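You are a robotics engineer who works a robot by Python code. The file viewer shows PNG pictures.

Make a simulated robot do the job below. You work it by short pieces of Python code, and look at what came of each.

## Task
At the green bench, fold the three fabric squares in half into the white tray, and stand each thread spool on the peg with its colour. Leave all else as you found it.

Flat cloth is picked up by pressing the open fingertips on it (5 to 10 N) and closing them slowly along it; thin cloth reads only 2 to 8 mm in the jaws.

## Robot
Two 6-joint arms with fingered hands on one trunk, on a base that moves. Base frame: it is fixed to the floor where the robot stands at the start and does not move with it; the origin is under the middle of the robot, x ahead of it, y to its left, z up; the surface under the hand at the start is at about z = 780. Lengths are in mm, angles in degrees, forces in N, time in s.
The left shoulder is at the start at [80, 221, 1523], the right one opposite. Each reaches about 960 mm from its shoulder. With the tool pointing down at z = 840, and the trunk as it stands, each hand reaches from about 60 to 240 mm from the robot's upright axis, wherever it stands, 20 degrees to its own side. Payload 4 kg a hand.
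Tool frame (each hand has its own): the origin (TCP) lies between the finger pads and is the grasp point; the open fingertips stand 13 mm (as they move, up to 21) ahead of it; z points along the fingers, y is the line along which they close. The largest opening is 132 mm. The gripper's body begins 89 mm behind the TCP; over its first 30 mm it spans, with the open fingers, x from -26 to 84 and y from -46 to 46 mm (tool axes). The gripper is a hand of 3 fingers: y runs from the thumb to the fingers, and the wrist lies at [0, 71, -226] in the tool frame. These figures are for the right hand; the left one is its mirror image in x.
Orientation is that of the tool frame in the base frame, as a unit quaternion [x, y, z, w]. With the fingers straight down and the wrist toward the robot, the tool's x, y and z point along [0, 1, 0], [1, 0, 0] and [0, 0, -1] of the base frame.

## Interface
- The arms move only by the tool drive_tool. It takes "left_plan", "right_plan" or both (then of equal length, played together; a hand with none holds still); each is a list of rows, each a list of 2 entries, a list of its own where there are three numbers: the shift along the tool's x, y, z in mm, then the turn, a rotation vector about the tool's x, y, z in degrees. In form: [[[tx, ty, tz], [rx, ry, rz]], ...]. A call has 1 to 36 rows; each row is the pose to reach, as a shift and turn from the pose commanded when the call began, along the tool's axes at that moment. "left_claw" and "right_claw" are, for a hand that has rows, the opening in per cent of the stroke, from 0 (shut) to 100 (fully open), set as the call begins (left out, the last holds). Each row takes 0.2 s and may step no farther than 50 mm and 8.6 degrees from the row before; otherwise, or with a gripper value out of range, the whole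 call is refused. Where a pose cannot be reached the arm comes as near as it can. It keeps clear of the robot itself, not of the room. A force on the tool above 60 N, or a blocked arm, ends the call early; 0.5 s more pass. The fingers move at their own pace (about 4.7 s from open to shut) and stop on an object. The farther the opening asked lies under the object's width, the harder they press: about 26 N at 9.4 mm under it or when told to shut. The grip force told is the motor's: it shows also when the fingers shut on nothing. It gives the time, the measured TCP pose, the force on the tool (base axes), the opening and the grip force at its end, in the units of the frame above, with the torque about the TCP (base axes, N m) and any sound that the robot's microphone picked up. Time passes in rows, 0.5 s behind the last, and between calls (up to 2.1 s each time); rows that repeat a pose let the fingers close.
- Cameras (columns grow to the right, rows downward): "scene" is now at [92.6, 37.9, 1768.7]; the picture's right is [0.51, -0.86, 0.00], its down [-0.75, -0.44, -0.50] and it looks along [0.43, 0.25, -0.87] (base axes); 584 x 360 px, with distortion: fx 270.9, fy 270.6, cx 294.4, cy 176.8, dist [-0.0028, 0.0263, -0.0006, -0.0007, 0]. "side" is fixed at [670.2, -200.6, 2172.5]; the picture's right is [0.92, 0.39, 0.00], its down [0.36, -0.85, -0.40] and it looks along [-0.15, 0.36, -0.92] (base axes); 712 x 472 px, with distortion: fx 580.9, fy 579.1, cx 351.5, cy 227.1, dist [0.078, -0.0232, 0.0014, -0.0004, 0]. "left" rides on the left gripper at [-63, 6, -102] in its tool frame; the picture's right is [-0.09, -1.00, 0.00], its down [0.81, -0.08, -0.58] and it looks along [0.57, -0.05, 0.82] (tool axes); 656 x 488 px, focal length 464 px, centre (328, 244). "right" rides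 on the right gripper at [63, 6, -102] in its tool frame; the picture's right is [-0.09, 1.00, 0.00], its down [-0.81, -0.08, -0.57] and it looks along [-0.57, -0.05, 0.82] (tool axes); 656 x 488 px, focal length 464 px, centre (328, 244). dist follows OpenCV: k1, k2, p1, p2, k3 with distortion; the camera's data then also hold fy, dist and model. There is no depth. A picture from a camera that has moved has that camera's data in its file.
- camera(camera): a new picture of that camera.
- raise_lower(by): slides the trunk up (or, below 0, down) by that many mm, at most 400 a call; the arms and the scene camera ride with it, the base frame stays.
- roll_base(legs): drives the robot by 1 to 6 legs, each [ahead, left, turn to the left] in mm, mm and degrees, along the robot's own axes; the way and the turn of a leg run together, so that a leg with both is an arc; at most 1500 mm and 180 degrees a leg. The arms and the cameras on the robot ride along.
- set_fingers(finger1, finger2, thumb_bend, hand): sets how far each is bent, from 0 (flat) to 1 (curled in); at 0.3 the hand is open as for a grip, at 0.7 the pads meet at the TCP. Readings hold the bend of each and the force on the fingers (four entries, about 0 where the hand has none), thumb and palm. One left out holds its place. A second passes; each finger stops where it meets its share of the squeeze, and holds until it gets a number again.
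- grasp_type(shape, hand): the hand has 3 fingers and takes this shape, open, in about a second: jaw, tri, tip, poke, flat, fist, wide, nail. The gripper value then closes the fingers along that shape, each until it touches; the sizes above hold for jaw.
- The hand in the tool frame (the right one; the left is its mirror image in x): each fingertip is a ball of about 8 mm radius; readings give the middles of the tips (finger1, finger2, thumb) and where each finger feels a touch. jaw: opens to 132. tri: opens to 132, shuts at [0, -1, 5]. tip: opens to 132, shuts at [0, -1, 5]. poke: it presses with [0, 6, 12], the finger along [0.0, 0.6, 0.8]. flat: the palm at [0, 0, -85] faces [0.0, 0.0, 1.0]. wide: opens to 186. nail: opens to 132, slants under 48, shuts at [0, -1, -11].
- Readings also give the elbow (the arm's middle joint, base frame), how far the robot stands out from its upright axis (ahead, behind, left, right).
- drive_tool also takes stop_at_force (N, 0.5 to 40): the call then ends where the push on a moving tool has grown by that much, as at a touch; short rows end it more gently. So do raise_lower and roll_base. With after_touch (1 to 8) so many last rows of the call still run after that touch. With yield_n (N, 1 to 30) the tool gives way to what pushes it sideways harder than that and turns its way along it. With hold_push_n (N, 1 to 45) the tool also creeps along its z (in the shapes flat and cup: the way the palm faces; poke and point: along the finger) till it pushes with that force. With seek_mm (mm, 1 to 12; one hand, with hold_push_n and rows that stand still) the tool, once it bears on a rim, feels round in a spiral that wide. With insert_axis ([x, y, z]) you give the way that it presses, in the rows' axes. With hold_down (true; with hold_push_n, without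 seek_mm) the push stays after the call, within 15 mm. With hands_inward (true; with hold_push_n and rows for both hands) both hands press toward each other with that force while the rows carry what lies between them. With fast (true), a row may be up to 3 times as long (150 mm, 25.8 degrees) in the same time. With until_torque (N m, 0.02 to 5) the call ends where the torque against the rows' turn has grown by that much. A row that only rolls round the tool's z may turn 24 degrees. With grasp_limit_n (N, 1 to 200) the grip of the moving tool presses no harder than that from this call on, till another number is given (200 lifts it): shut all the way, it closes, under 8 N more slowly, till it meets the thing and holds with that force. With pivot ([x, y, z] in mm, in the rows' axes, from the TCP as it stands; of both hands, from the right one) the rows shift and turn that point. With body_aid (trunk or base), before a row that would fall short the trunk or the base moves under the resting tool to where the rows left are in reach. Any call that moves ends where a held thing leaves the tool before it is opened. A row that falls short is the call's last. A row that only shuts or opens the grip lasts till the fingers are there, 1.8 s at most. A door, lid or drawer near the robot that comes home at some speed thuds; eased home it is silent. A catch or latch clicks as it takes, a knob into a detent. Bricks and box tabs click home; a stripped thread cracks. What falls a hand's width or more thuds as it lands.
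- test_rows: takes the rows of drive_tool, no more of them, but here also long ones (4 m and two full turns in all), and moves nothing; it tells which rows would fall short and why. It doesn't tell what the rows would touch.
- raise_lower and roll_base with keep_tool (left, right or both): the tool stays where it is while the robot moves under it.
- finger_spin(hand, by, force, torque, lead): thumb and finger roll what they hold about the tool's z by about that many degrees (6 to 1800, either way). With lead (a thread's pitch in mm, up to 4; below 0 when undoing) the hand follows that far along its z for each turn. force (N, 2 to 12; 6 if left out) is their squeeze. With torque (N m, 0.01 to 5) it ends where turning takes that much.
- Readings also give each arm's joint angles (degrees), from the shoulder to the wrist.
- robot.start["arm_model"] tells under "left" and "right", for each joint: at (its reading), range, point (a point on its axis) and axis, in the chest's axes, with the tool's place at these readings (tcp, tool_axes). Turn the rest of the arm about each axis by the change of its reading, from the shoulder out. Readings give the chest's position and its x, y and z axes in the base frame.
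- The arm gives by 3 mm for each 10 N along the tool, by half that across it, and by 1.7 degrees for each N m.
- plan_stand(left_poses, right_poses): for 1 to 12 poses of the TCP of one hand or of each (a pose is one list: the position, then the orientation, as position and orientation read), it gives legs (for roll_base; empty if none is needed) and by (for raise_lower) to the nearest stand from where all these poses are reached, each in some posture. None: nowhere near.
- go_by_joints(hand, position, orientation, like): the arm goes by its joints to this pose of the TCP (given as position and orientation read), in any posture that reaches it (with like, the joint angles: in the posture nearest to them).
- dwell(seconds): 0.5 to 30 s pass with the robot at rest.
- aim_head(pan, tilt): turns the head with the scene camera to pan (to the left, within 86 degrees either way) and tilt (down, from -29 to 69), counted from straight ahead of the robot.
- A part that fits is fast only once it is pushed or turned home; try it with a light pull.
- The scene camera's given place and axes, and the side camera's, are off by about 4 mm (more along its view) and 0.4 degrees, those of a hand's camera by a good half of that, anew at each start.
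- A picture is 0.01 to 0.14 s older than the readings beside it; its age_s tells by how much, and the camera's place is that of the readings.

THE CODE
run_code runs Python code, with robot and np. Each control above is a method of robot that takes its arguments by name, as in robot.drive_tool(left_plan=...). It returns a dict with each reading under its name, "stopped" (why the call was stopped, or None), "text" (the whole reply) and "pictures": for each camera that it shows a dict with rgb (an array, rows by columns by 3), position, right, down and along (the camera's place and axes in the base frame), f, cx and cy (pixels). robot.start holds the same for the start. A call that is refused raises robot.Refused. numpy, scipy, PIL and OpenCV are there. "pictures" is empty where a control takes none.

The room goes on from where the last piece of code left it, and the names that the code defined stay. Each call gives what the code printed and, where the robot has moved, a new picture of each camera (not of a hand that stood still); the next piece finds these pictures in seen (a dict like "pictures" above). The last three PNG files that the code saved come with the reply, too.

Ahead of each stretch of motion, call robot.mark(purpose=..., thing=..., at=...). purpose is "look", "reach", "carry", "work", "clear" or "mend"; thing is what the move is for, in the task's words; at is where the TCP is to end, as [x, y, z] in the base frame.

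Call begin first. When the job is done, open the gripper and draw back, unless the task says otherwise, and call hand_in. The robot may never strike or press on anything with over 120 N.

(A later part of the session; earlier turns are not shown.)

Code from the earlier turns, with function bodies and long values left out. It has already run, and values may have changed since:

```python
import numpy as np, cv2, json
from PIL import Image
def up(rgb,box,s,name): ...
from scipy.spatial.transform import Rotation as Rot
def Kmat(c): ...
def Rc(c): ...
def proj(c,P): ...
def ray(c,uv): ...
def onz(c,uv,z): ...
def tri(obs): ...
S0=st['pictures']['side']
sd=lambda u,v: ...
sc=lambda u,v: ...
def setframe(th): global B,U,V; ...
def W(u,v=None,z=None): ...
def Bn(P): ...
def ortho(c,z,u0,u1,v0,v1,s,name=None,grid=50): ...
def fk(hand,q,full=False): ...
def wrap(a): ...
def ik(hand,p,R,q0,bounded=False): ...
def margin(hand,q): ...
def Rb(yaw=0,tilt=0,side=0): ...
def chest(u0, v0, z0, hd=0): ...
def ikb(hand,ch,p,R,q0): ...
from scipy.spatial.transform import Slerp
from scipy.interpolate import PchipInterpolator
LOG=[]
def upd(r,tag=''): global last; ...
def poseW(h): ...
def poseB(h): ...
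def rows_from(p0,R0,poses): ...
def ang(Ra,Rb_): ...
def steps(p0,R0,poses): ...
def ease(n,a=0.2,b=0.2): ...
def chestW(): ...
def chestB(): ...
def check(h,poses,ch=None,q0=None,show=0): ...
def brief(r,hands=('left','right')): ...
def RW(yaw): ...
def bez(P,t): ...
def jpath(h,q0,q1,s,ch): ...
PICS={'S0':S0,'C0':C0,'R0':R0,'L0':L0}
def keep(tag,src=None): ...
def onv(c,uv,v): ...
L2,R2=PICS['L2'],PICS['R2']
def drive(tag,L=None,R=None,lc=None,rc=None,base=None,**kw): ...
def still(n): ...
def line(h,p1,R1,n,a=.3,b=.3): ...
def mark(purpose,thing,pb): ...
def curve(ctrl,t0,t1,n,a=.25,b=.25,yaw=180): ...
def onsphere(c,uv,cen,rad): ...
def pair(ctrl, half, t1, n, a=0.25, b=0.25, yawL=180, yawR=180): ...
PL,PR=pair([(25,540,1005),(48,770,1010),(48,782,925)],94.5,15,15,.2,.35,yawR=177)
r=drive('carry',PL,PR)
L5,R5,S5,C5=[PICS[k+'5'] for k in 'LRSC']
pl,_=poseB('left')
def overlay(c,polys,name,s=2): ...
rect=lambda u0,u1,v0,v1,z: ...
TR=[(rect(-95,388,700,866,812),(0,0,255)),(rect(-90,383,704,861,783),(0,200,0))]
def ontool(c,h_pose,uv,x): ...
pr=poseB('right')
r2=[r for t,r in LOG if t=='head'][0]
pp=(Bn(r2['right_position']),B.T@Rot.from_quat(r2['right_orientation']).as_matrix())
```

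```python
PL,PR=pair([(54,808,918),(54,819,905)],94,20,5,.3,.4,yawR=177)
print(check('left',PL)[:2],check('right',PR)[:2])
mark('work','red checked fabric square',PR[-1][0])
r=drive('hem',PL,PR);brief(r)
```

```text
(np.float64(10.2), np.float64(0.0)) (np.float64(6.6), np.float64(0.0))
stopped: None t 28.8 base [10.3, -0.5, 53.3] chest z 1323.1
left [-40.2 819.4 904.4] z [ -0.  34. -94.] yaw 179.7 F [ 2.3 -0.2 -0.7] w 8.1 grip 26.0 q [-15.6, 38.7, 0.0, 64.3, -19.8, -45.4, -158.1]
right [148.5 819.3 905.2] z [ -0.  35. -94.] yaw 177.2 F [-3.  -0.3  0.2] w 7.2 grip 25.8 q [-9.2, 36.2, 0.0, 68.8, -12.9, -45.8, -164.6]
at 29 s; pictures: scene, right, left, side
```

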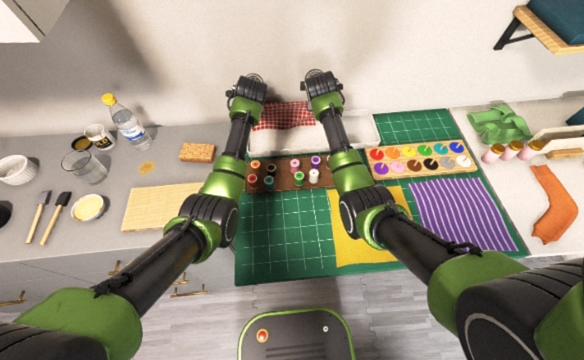

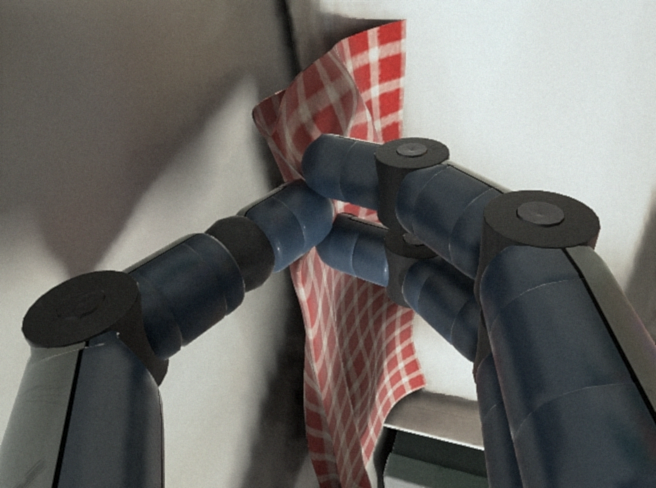

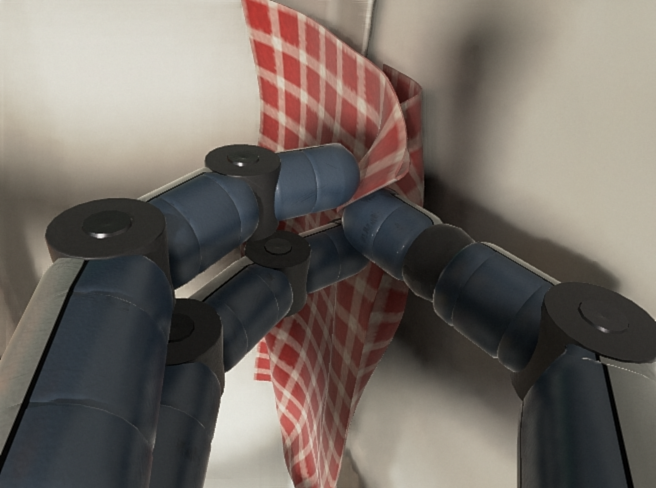

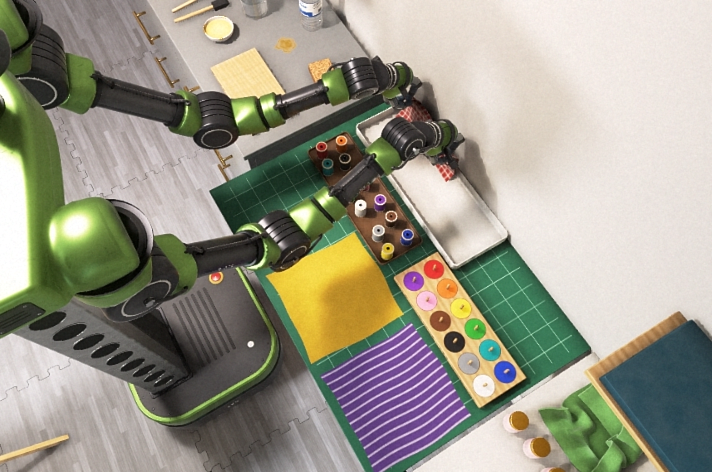

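```python
keep('6');L6,R6,S6,C6=[PICS[k+'6'] for k in 'LRSC']
print(Bn(onz(R6,[(405,19),(340,40),(425,387),(385,425),(404,130)],785)))
print(Bn(onz(L6,[(255,380),(260,140),(242,0)],785)))
print(tri([(R6,np.array([405,19.])),(L6,np.array([255,380.]))]))
P,e=tri([(R6,np.array([405,19.])),(L6,np.array([255,380.]))]);print(Bn(P))
overlay(L6,TR,'a.png');overlay(R6,TR,'b.png');up(S6['rgb'],(370,70,490,200),8,'c.png')
```

```text
[[ 172.1  825.1  785. ]
 [ 165.5  855.4  785. ]
 [ -73.   821.1  785. ]
 [-133.   854.9  785. ]
 [ 122.4  827.7  785. ]]
[[170.  827.2 785. ]
 [-11.8 829.7 785. ]
 [-73.6 821.7 785. ]]
(array([625.8, 566.6, 783.4]), [array([-2.5,  0.3]), array([-1.5,  0.1])])
[171.8 826.5 783.4]
at 29 s; pictures: a.png, b.png, c.png
```

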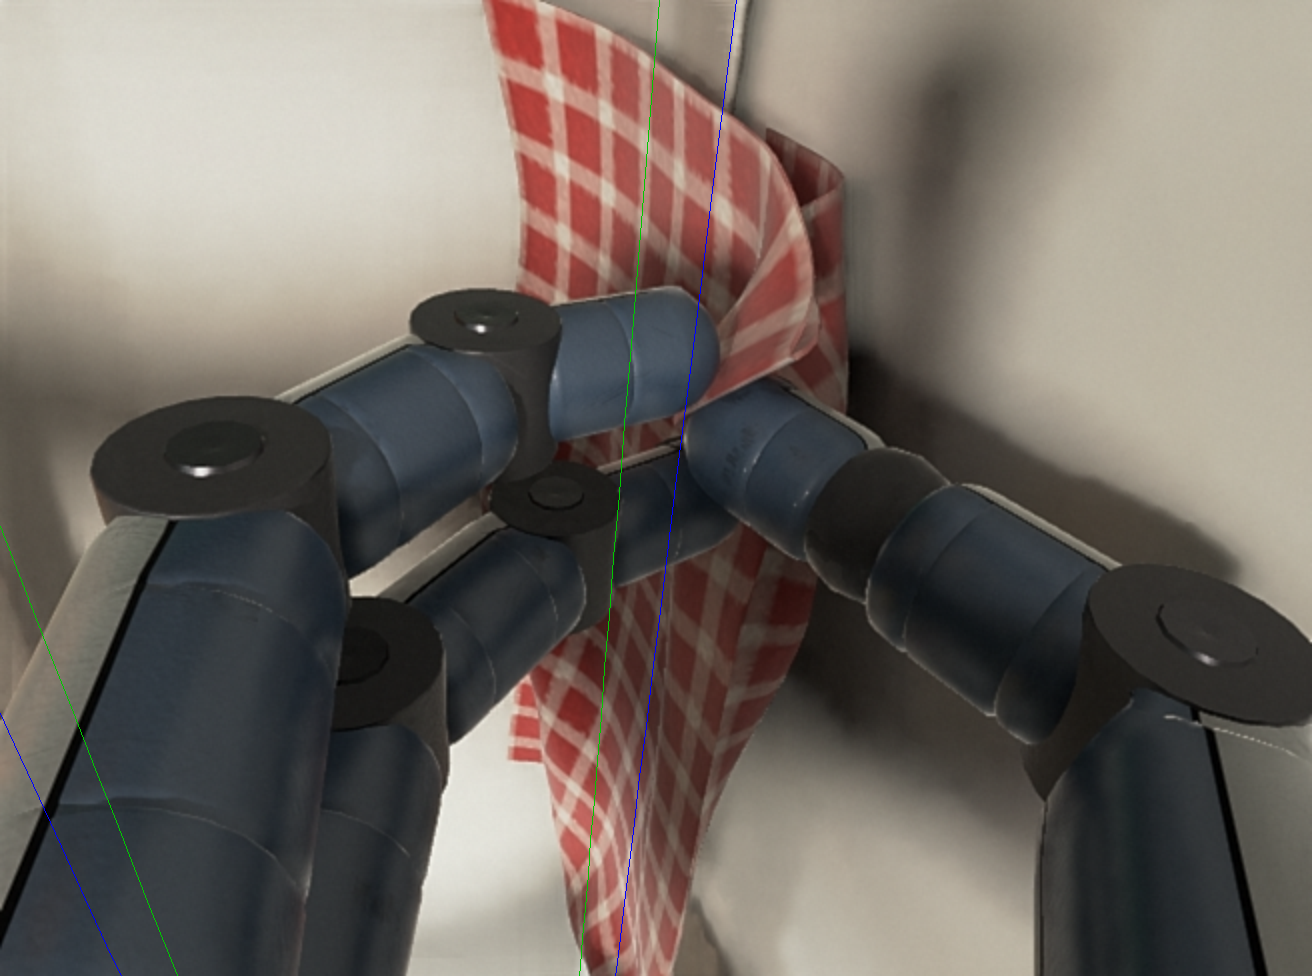

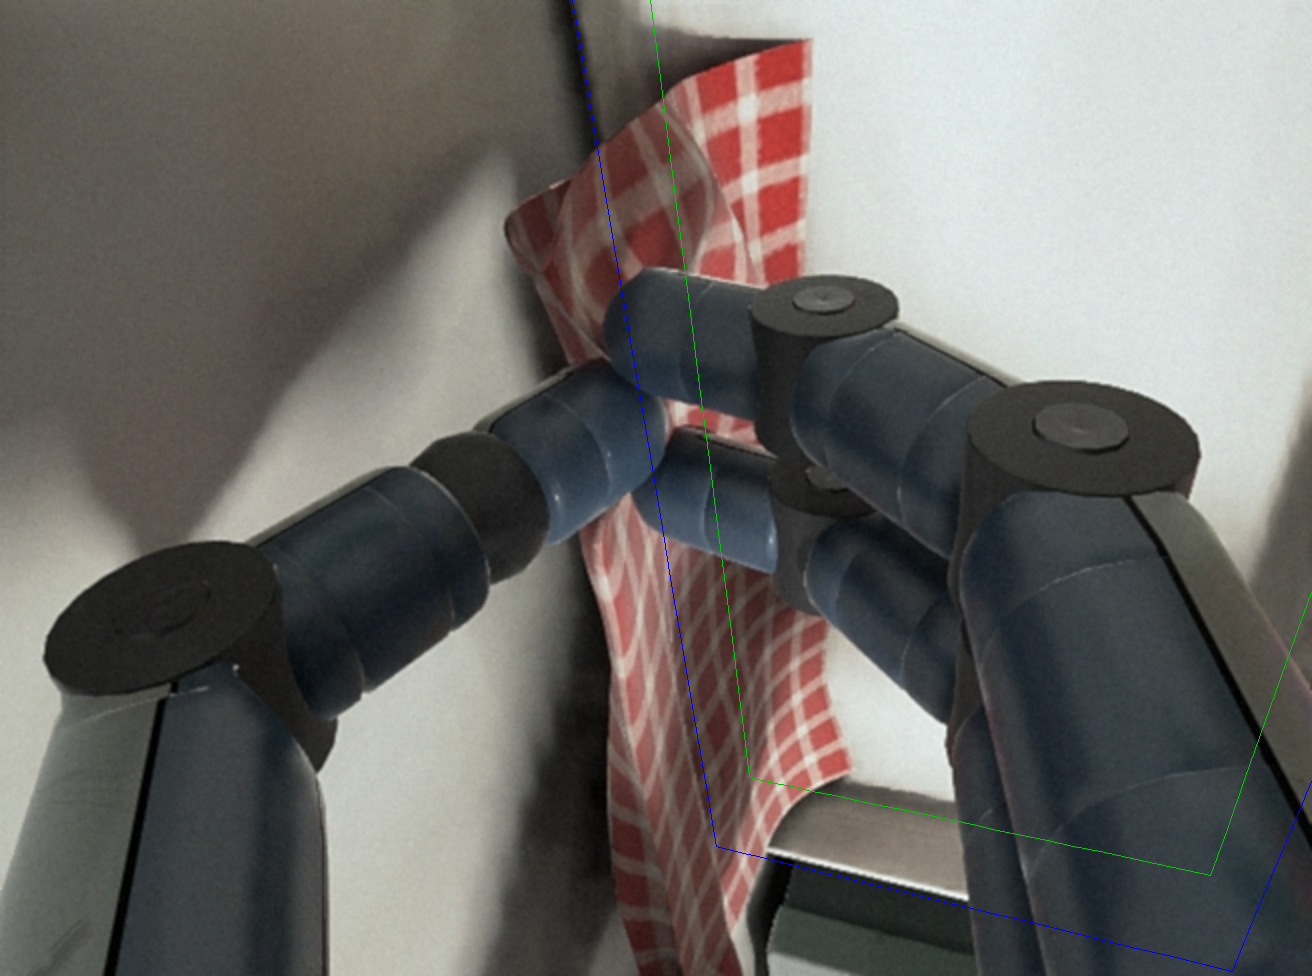

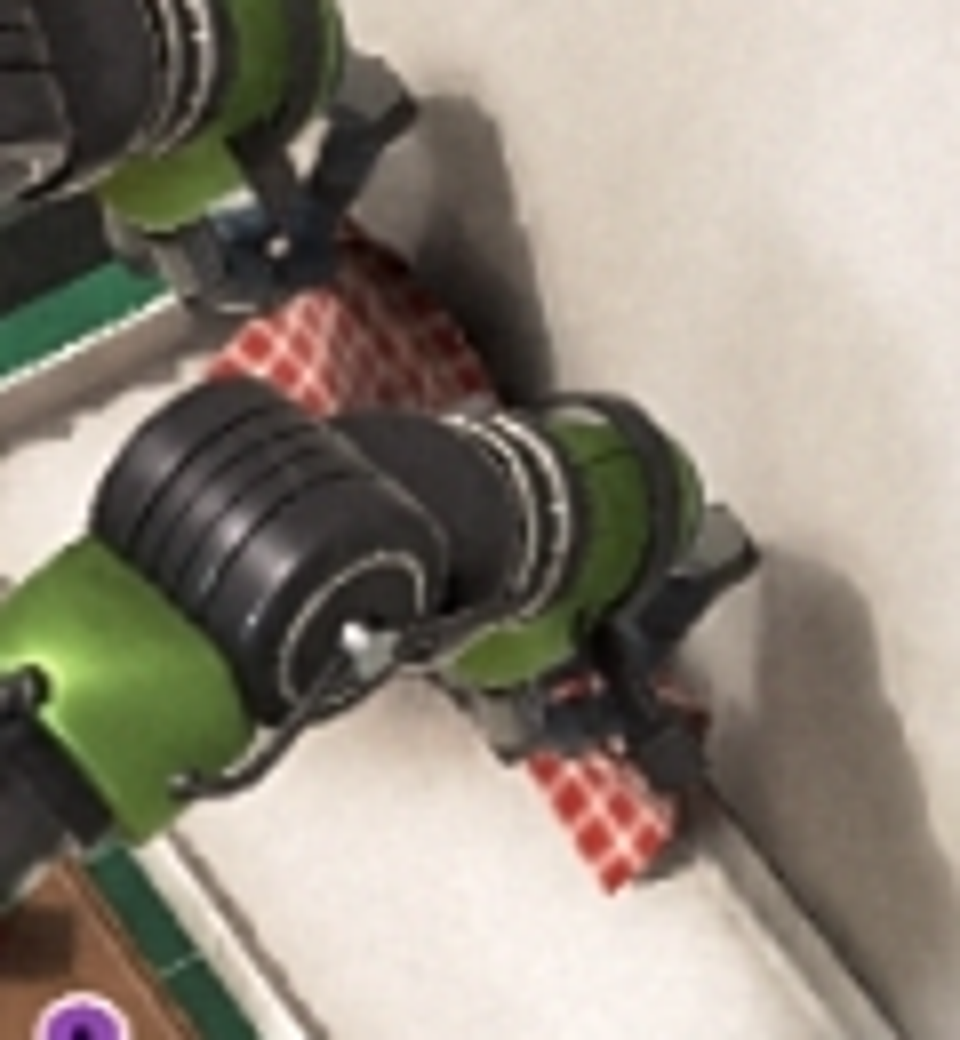

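```python
PL,PR=pair([(54,820,921)],94,20,3,.3,.4,yawR=177)
mark('mend','red checked fabric square',PR[-1][0])
r=drive('hemup',PL,PR);brief(r)
keep('7',r['pictures']) if r['pictures'] else None
print(r['pictures'].keys())
```

```text
stopped: None t 29.9 base [10.3, -0.5, 53.3] chest z 1323.1
left [-39.9 820.4 921.1] z [  0.  35. -94.] yaw -179.8 F [ 2.1  0.7 -0.3] w 7.8 grip 26.3 q [-15.5, 39.2, 0.0, 66.2, -19.0, -47.6, -158.6]
right [147.7 819.5 920.3] z [  0.  34. -94.] yaw 176.4 F [-3.3 -0.3 -0.5] w 7.2 grip 26.0 q [-9.4, 37.2, 0.0, 70.0, -13.4, -48.6, -164.1]
dict_keys([])
at 30 s; pictures: scene, right, left, side
```

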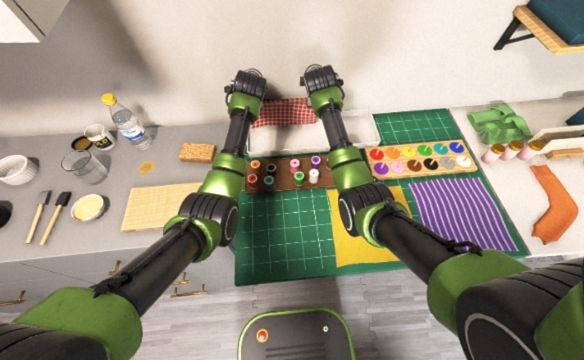

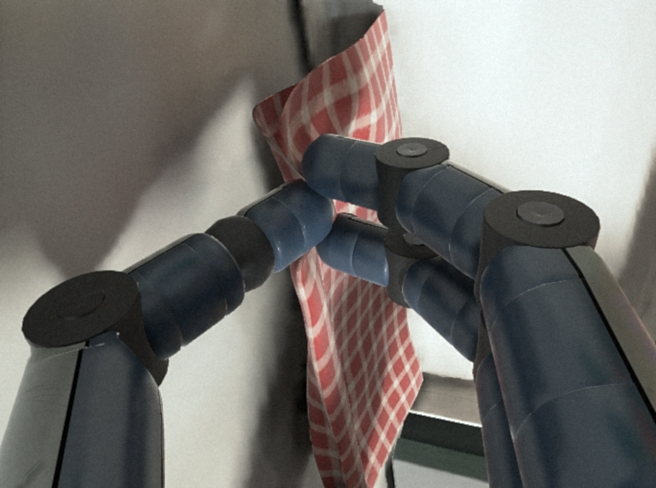

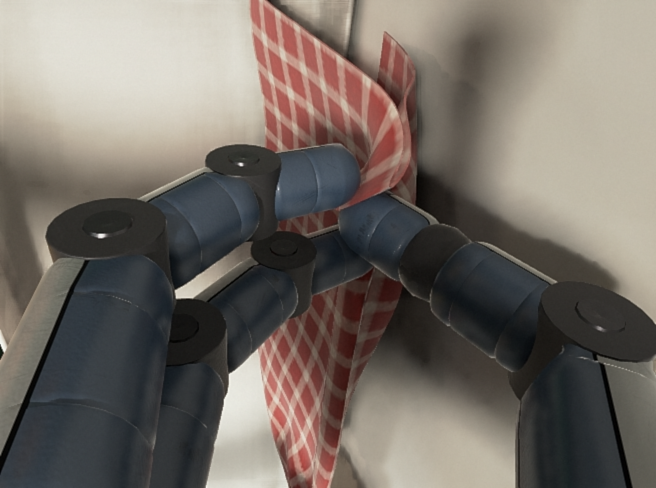

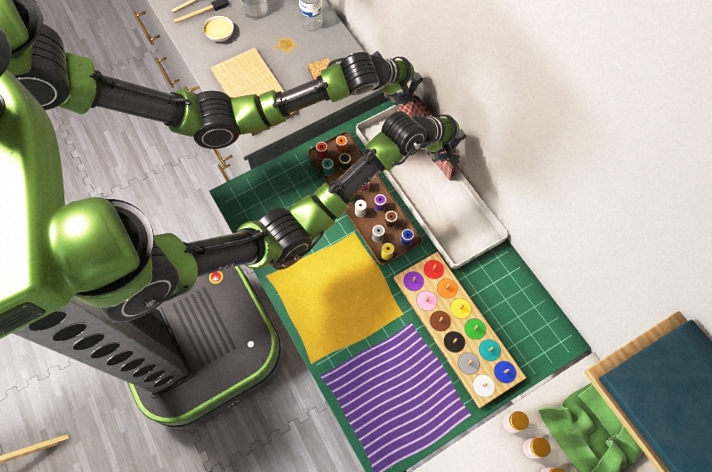

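```python
keep('7')
print(Bn(onz(PICS['R7'],[(385,10),(423,375)],787)))
def laypath(uc,half,vh,zh,n=11,yawL=180,yawR=177,end=(71,114),tend=5):
    out=[]
    for h,sg,yw in(('left',-1,yawL),('right',1,yawR)):
        p0,R0=poseB(h);th0=np.degrees(np.arctan2(vh-p0[1],p0[2]-zh));r0=np.hypot(vh-p0[1],p0[2]-zh)
        t0=np.degrees(np.arctan2(R0[1,2],-R0[2,2]))
        rr=PchipInterpolator([th0,th0+8,30,45,60,end[0]],[r0,r0-4,127,121,117,end[1]])
        PP=[]
        for s in ease(n,.25,.3):
            th=th0+(end[0]-th0)*s;r_=float(rr(min(th,end[0])))
            PP.append((np.array([p0[0]+(uc+sg*half-p0[0])*s,vh-r_*np.sin(np.radians(th)),zh+r_*np.cos(np.radians(th))]),Rb(yw,t0+(tend-t0)*min(1,s*1.8))))
        out.append(PP)
    return out
PL,PR=laypath(54,93.5,838,785)
for p,R in PR: print(p,np.degrees(np.arctan2(R[1,2],-R[2,2])).round(1))
print(check('left',PL)[:2],check('right',PR)[:2])
mark('work','red checked fabric square',PR[-1][0])
r=drive('lay',PL,PR);brief(r)
```

```text
[[173.4 835.3 787. ]
 [-77.6 826.7 787. ]]
[147.7 814.1 918.2] 18.6
[147.7 803.3 913.2] 16.6
[147.7 788.9 905.3] 13.6
[147.6 775.6 895.9] 10.7
[147.6 764.  884.9] 7.7
[147.6 754.1 872.8] 5.0
[147.6 745.4 860.3] 5.0
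[147.5 738.3 847.2] 5.0
[147.5 733.5 834.8] 5.0
[147.5 731.1 826.4] 5.0
[147.5 730.2 822.1] 5.0
(np.float64(9.9), np.float64(0.0)) (np.float64(5.4), np.float64(0.0))
stopped: None t 33.0 base [10.3, -0.5, 53.3] chest z 1323.1
left [-39.8 730.4 822.6] z [   0.    9. -100.] yaw -179.7 F [2.7 0.1 0.2] w 7.5 grip 26.1 q [-16.5, 31.6, 0.0, 68.0, -14.6, -56.5, -159.4]
right [147.7 730.6 822.1] z [  -0.    9. -100.] yaw 177.4 F [-2.9  0.   0.1] w 7.2 grip 25.7 q [-9.8, 29.0, 0.0, 72.2, -9.9, -56.6, -165.9]
at 33 s; pictures: scene, right, left, side
```

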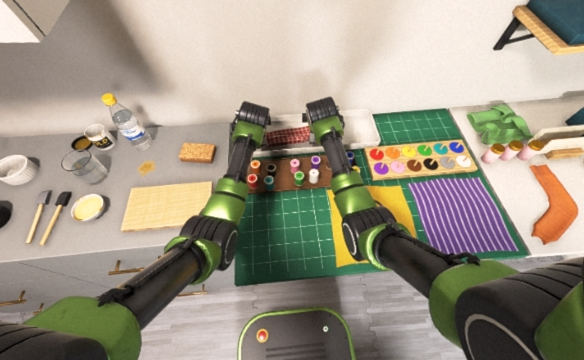

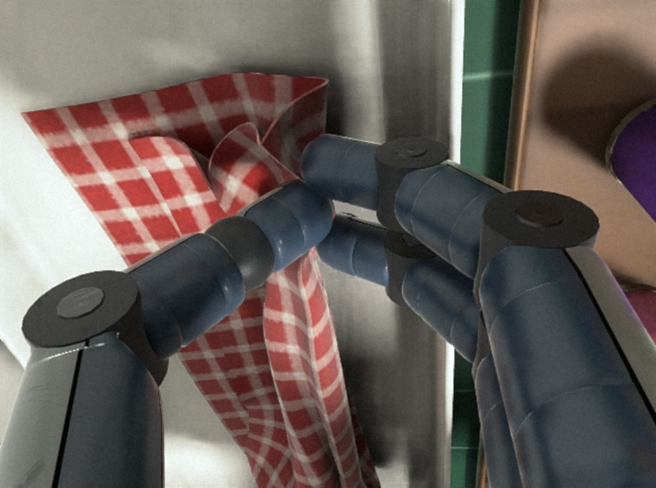

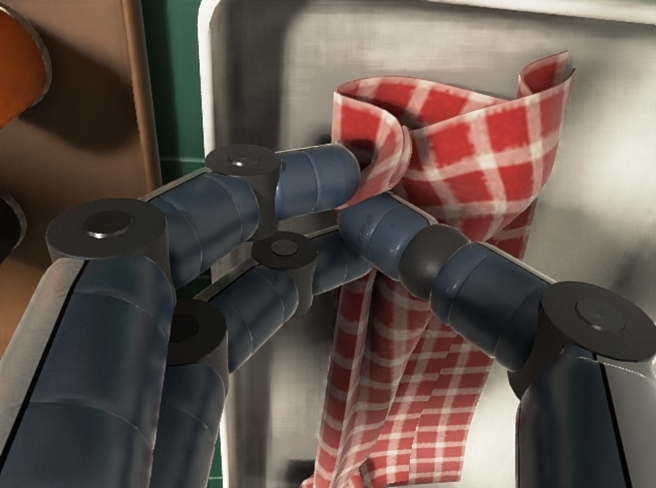

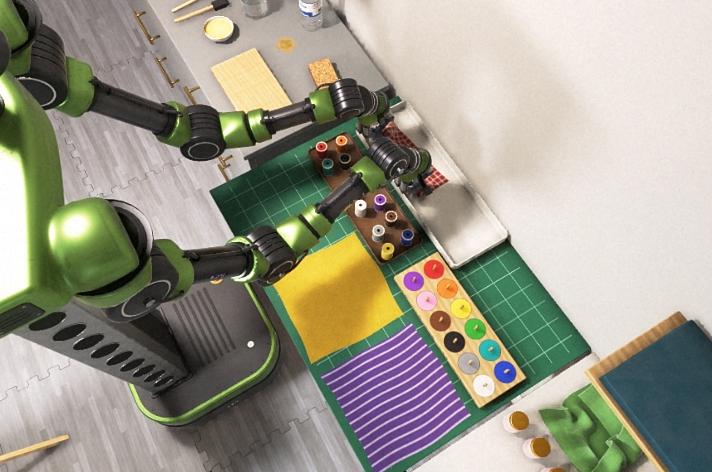

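```python
keep('8');L8,R8=PICS['L8'],PICS['R8']
print('R bottom corner, top corner',Bn(onz(R8,[(22,112),(130,140),(250,72),(328,78)],785)))
print('L',Bn(onz(L8,[(568,52),(573,70),(461,483),(415,478),(334,92)],785)))
ortho(L8,786,-110,220,680,880,3,'a.png',grid=25);ortho(R8,786,-110,220,680,880,3,'b.png',grid=25)
Image.fromarray(np.vstack([np.array(Image.open('a.png')),np.array(Image.open('b.png'))])).save('a.png')
up(L8['rgb'],(290,20,620,488),3,'b.png');up(R8['rgb'],(0,40,420,488),3,'c.png')
```

```text
R bottom corner, top corner [[173.2 831.5 785. ]
 [160.3 798.8 785. ]
 [177.1 753.6 785. ]
 [172.8 731.  785. ]]
L [[-77.9 801.9 785. ]
 [-73.  805.7 785. ]
 [172.5 837.4 785. ]
 [164.5 806.3 785. ]
 [-61.1 733.2 785. ]]
at 33 s; pictures: a.png, b.png, c.png
```

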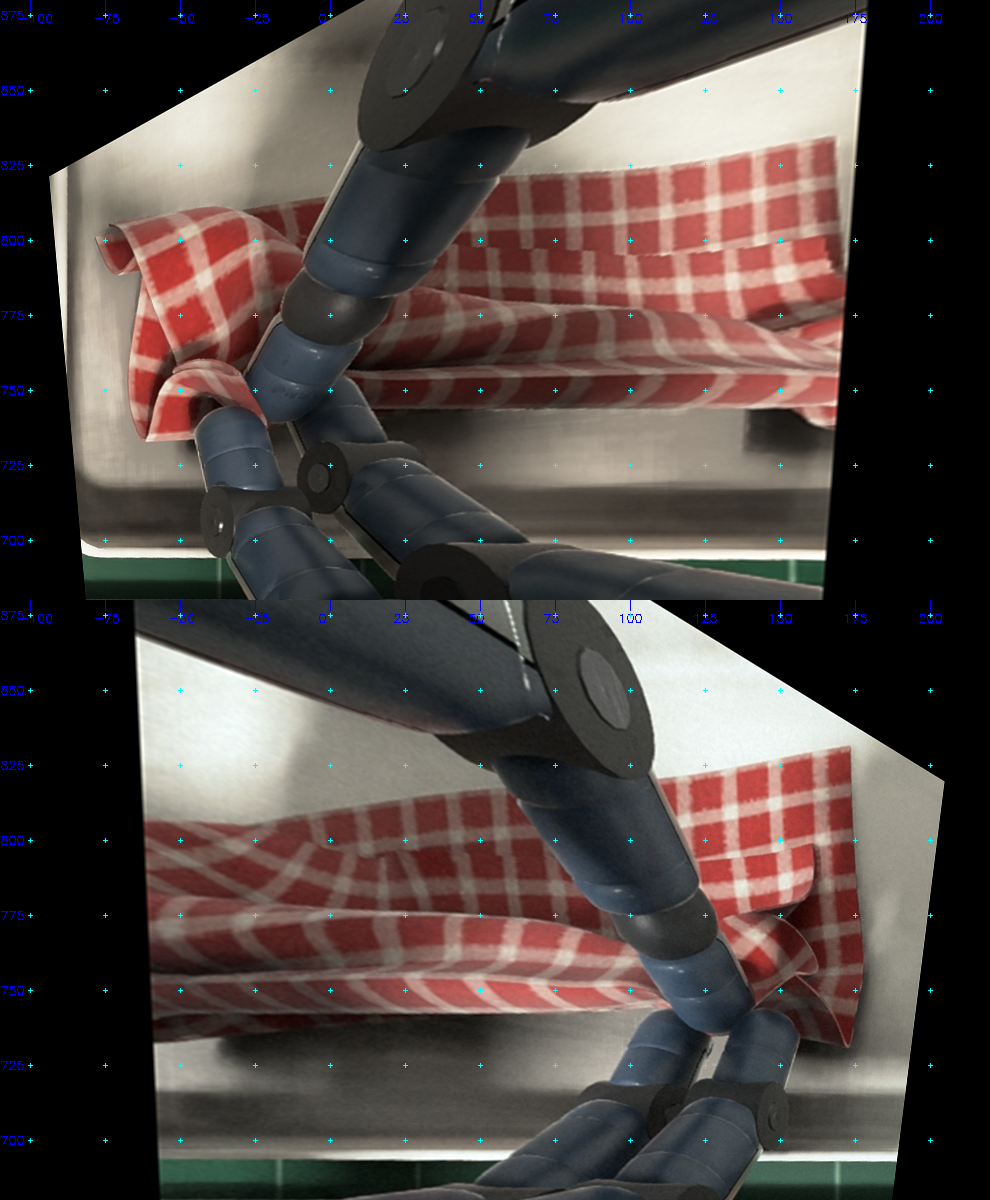

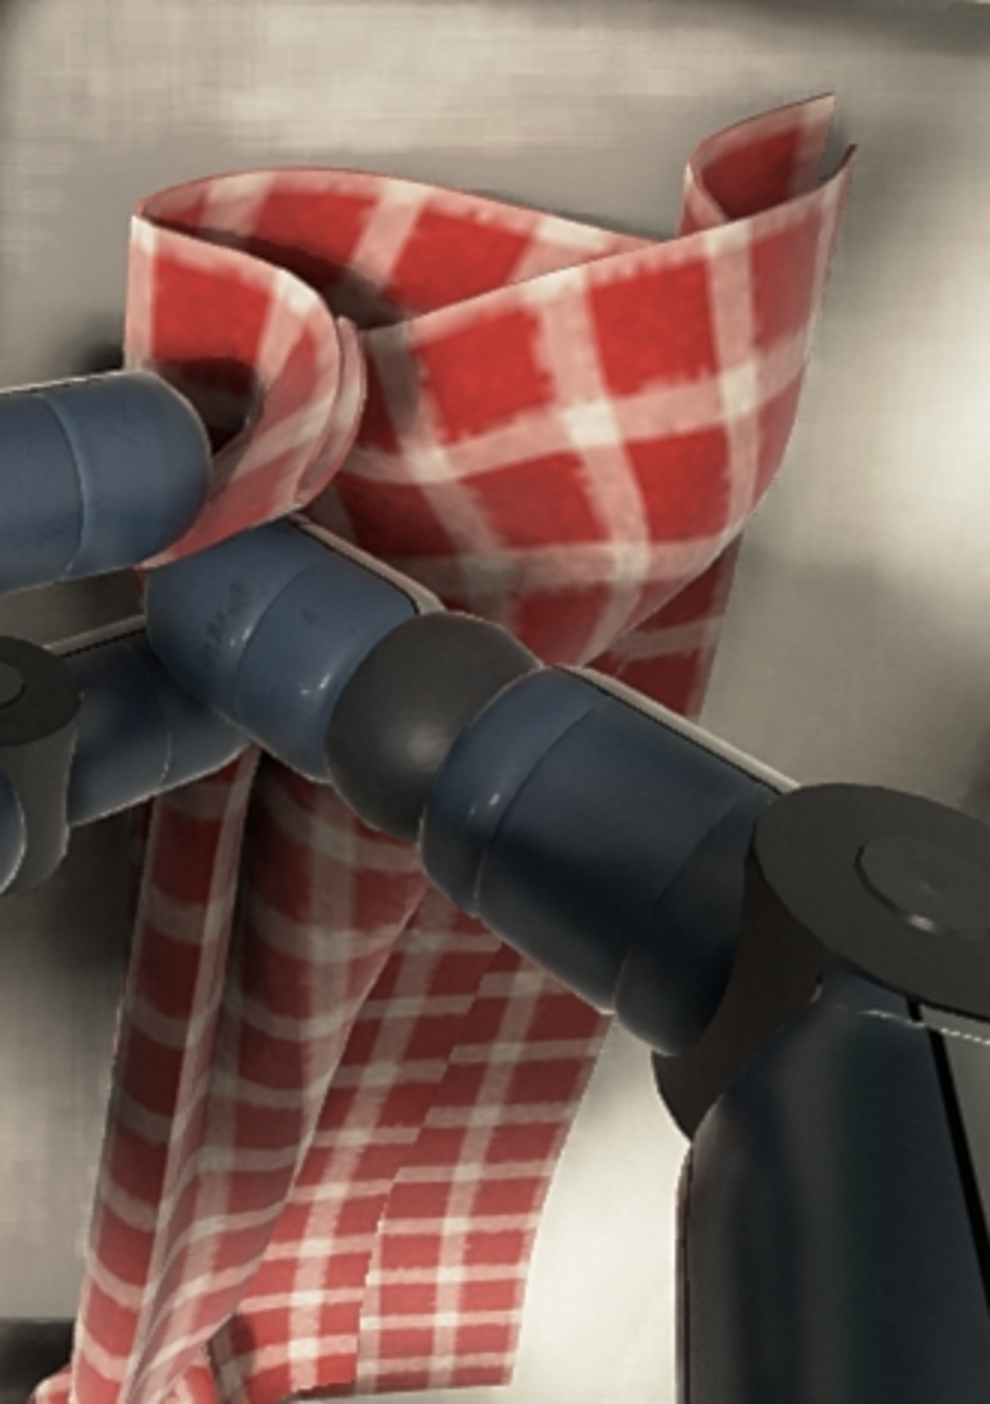

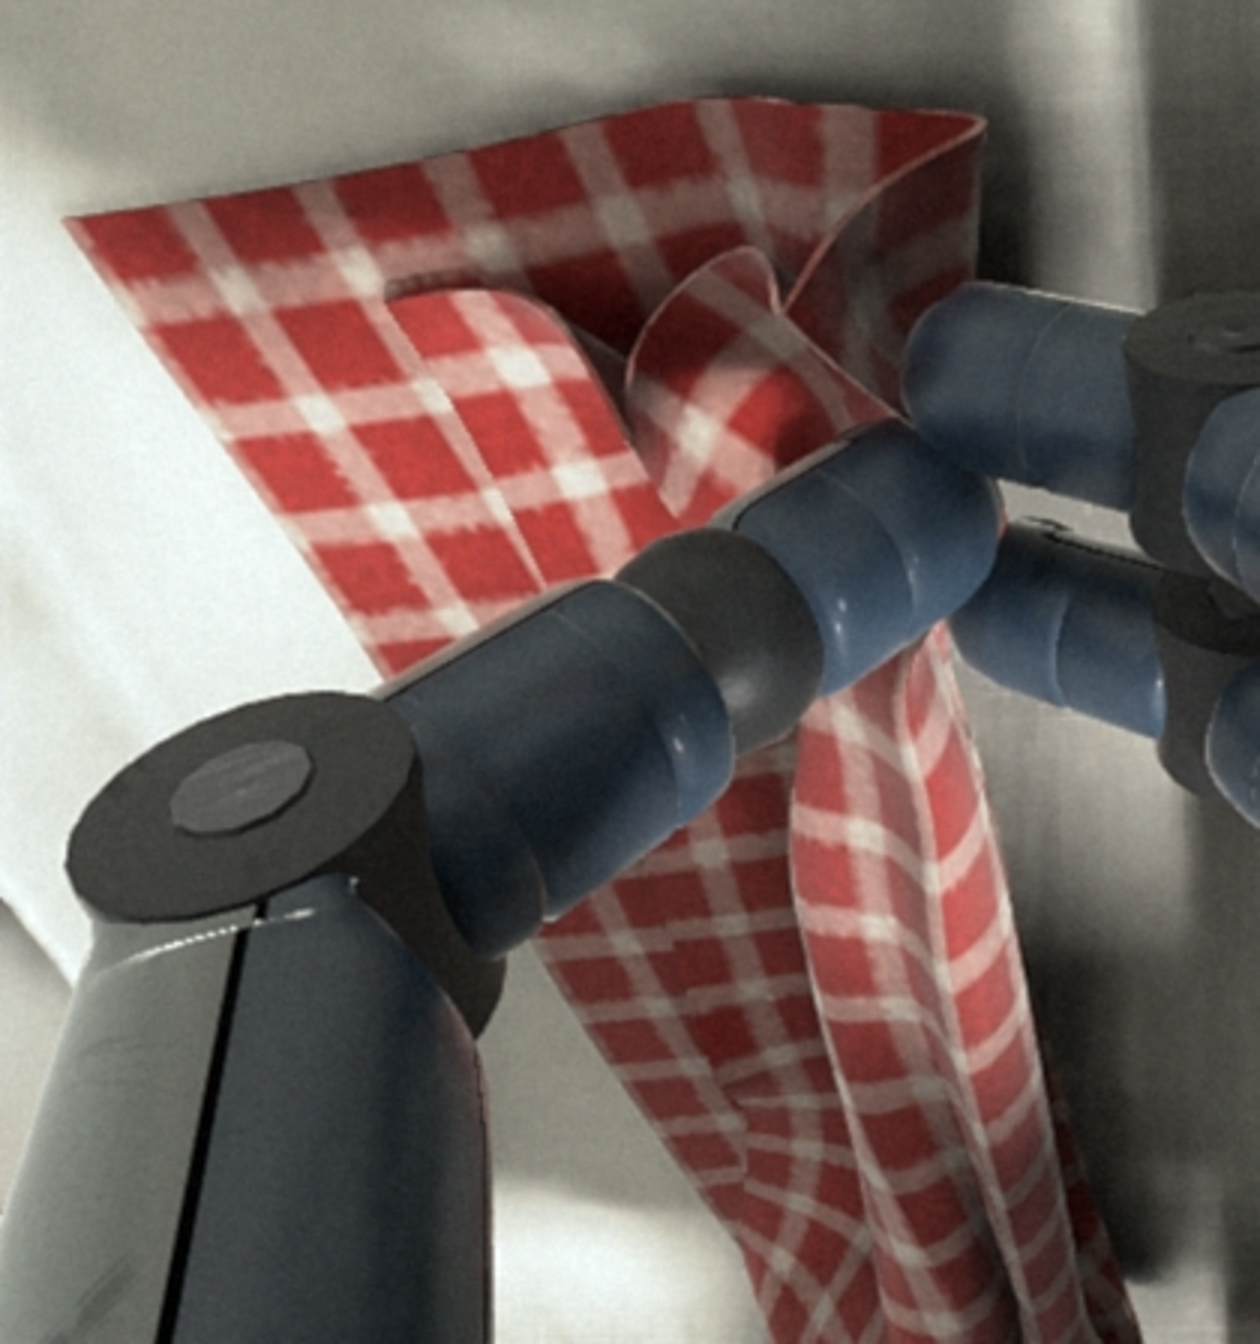

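```python
S3=PICS['S3'];f=lambda u,v:(200+(u+.5)/6-.5,120+(v+.5)/6-.5)
print('after pinch',Bn(onz(S3,[f(568,212),f(820,648),f(125,440),f(392,882)],781)))
print('before',Bn(onz(S0,[sd(332,216),sd(468,428),sd(81,337),sd(211,566)],781)))
ortho(PICS['L3'],781,-135,-15,340,490,5,'a.png',grid=10);ortho(PICS['R3'],781,35,155,340,490,5,'b.png',grid=10)
Image.fromarray(np.hstack([np.array(Image.open('a.png')),np.array(Image.open('b.png'))])).save('a.png')
ortho(PICS['L2'],781,-135,-15,340,490,5,'c.png',grid=10);ortho(PICS['R2'],781,35,155,340,490,5,'b.png',grid=10)
Image.fromarray(np.hstack([np.array(Image.open('c.png')),np.array(Image.open('b.png'))])).save('b.png')
up(PICS['S8']['rgb'],(350,80,480,210),8,'c.png')
```

```text
after pinch [[-119.9  519.3  781. ]
 [ 127.8  507.3  781. ]
 [-118.5  294.5  781. ]
 [ 127.4  298.4  781. ]]
before [[-120.3  538.7  781. ]
 [ 127.6  536.   781. ]
 [-126.1  287.2  781. ]
 [ 125.1  285.7  781. ]]
at 33 s; pictures: a.png, b.png, c.png
```

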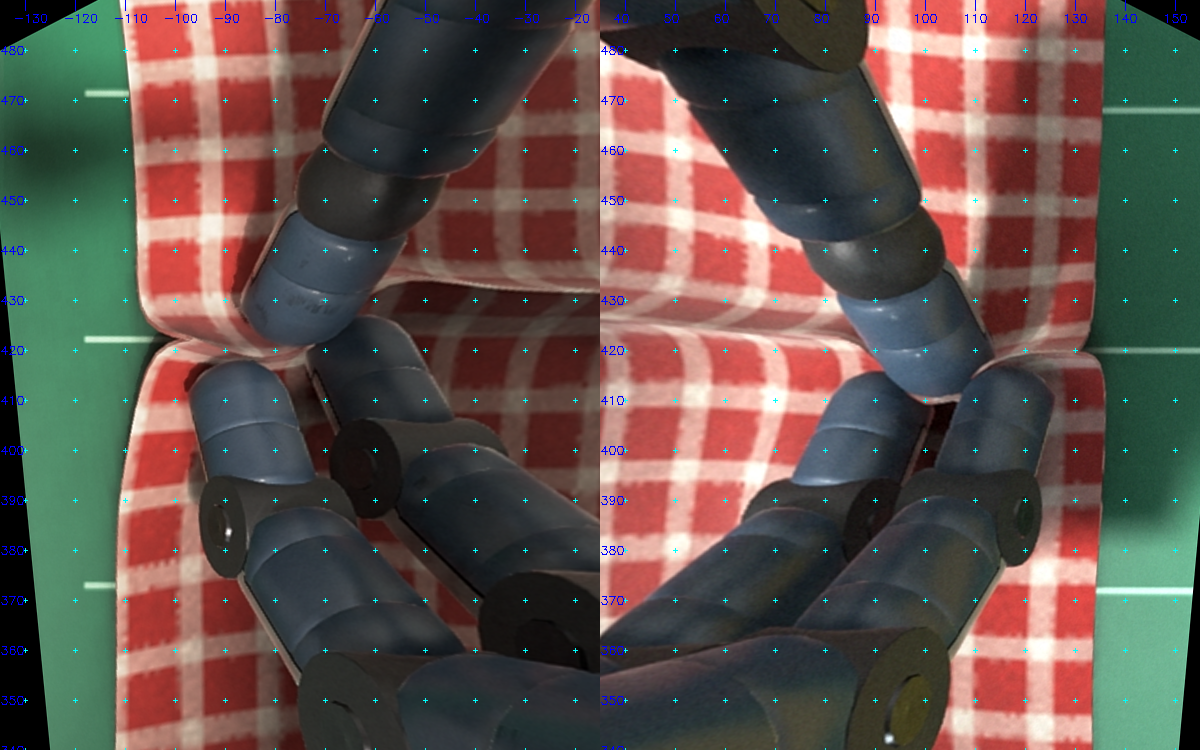

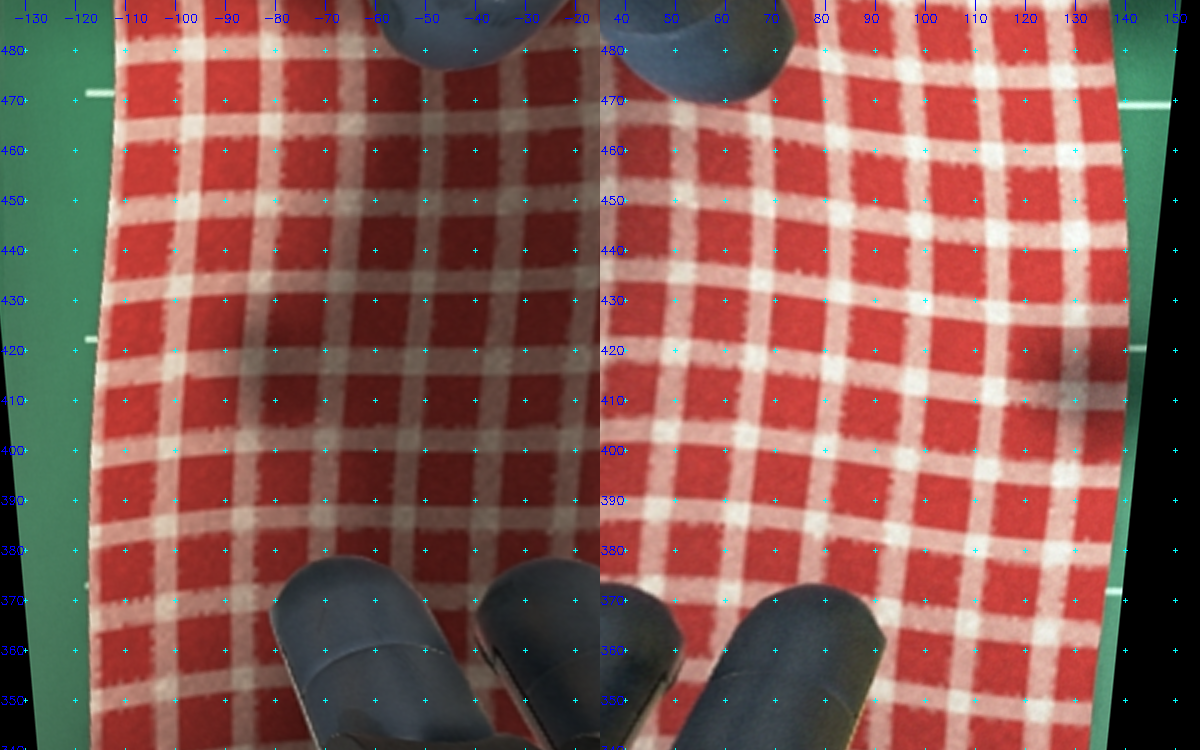

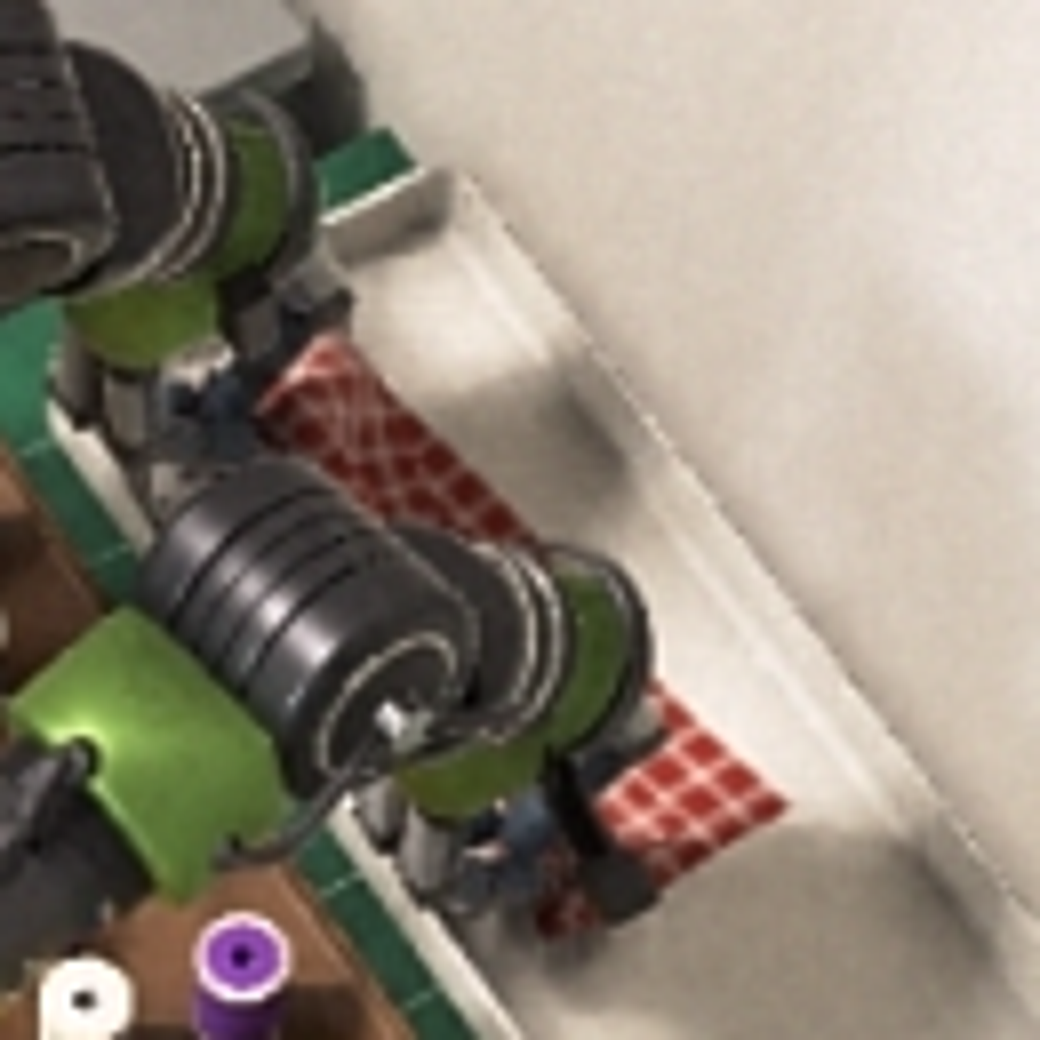

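```python
PL,PR=pair([(56,745,900),(58,775,940),(58,832,926)],93.5,35,11,.25,.4,yawR=177)
for p,R in PR: print(p,np.degrees(np.arctan2(R[1,2],-R[2,2])).round(1), (p+R@[0,-45,-38])[1]+11)
print(check('left',PL)[:2],check('right',PR)[:2])
mark('mend','red checked fabric square',PR[-1][0])
r=drive('relift',PL,PR);brief(r)
```

```text
[147.8 731.9 828.6] 6.4 783.2660751614407
[148.2 734.8 842. ] 8.9 784.3797915630987
[148.7 740.1 860.7] 12.3 786.8605732058377
[149.2 747.1 879.3] 15.9 790.9062864224682
[149.8 756.4 896.8] 19.4 797.1453419973362
[150.4 768.9 912.2] 22.9 806.4596655618182
[151.  785.2 923.4] 26.5 819.4399087733377
[151.3 803.  928.3] 29.8 834.1304057157394
[151.5 817.2 928.5] 32.3 845.8917398239388
[151.5 826.9 927.1] 34.1 853.8285217792059
[151.5 832.  926. ] 35.0 858.0154195383311
(np.float64(12.5), np.float64(0.0)) (np.float64(6.4), np.float64(0.0))
stopped: None t 35.7 base [10.3, -0.5, 53.3] chest z 1323.1
left [-34.6 831.4 924.7] z [ -0.  57. -82.] yaw 179.5 F [ 0.8 -0.1 -0.7] w 7.5 grip 26.0 q [-16.8, 33.2, 0.0, 70.2, -31.1, -33.2, -148.9]
right [152.4 832.2 925.7] z [ -0.  57. -82.] yaw 176.0 F [-2.5 -0.7  0.2] w 6.9 grip 26.0 q [-9.3, 30.4, 0.0, 74.9, -20.2, -31.9, -157.8]
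at 36 s; pictures: scene, right, left, side
```

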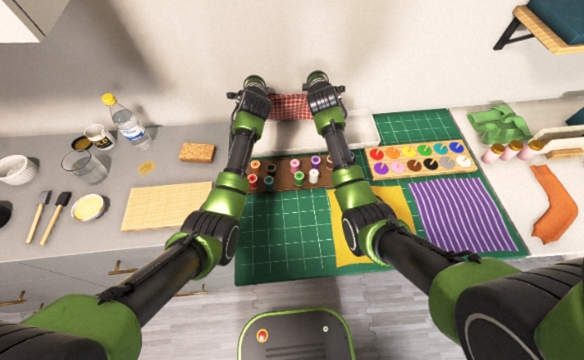

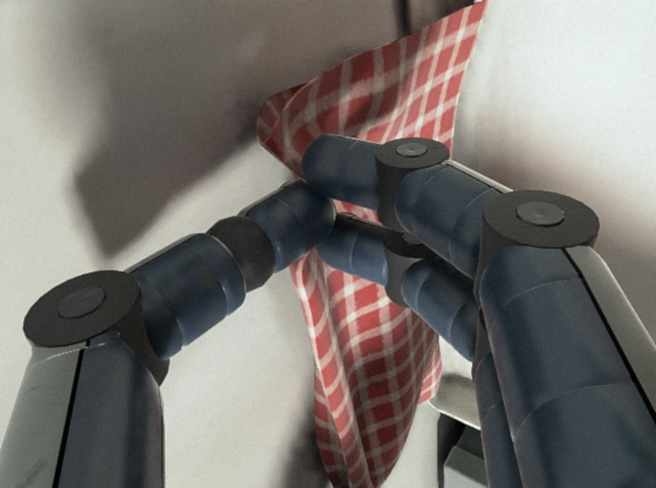

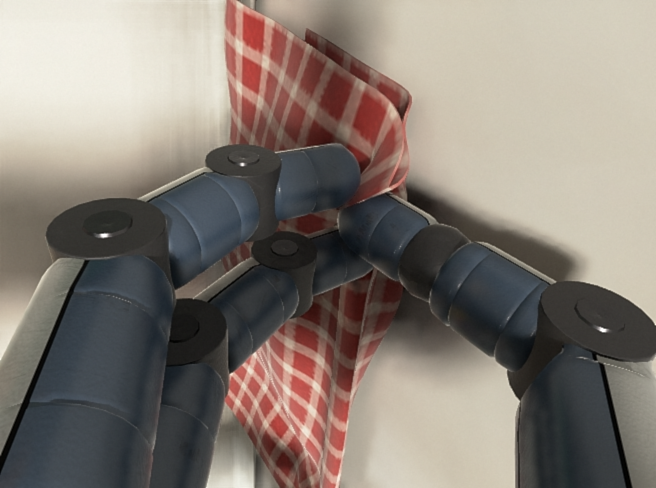

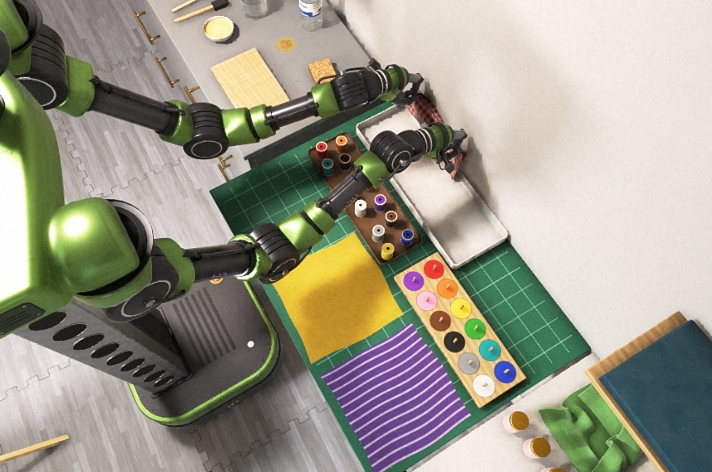

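```python
keep('9');L9,R9,S9,C9=[PICS[k+'9'] for k in 'LRSC']
pl,_=poseB('left');pr,_=poseB('right')
for rad in(132,138):
  for nm,c,uv,p in [('Lnear',L9,(226,-8),pl),('Rnear',R9,(487,-2),pr),('Lfar',L9,(305,29),pl)]:
    P=onsphere(c,uv,p,rad if nm!='Lfar' else rad-26);print(rad,nm,P,'side',proj(S9,W(P)),'R',proj(R9,W(P)),'L',proj(L9,W(P)),'C',proj(C9,W(P)))
overlay(L9,TR,'a.png');overlay(R9,TR,'b.png');up(S9['rgb'],(370,70,490,200),8,'c.png')
```

```text
132 Lnear [-69.4 860.7 800.8] side [[408.9 110.1]] R [[438.1 378.9]] L [[226.  -8.]] C [[252.8 119.8]]
132 Rnear [179.  838.1 796.5] side [[452.9 181.6]] R [[487.  -2.]] L [[207.4 385.6]] C [[317.6 120.5]]
132 Lfar [-60.9 879.7 834.1] side [[417.4 102.3]] R [[392.4 395.2]] L [[305.  29.]] C [[253.9 109.8]]
138 Lnear [-68.5 863.4 794.8] side [[409.6 111.1]] R [[438.1 371. ]] L [[226.  -8.]] C [[253.2 120.4]]
138 Rnear [178.  840.3 790.3] side [[453. 182.]] R [[487.  -2.]] L [[206.7 377.2]] C [[317.1 121.2]]
138 Lfar [-59.8 883.2 828.7] side [[418.5 103.2]] R [[391.5 386.4]] L [[305.  29.]] C [[254.3 110.2]]
at 36 s; pictures: a.png, b.png, c.png
```

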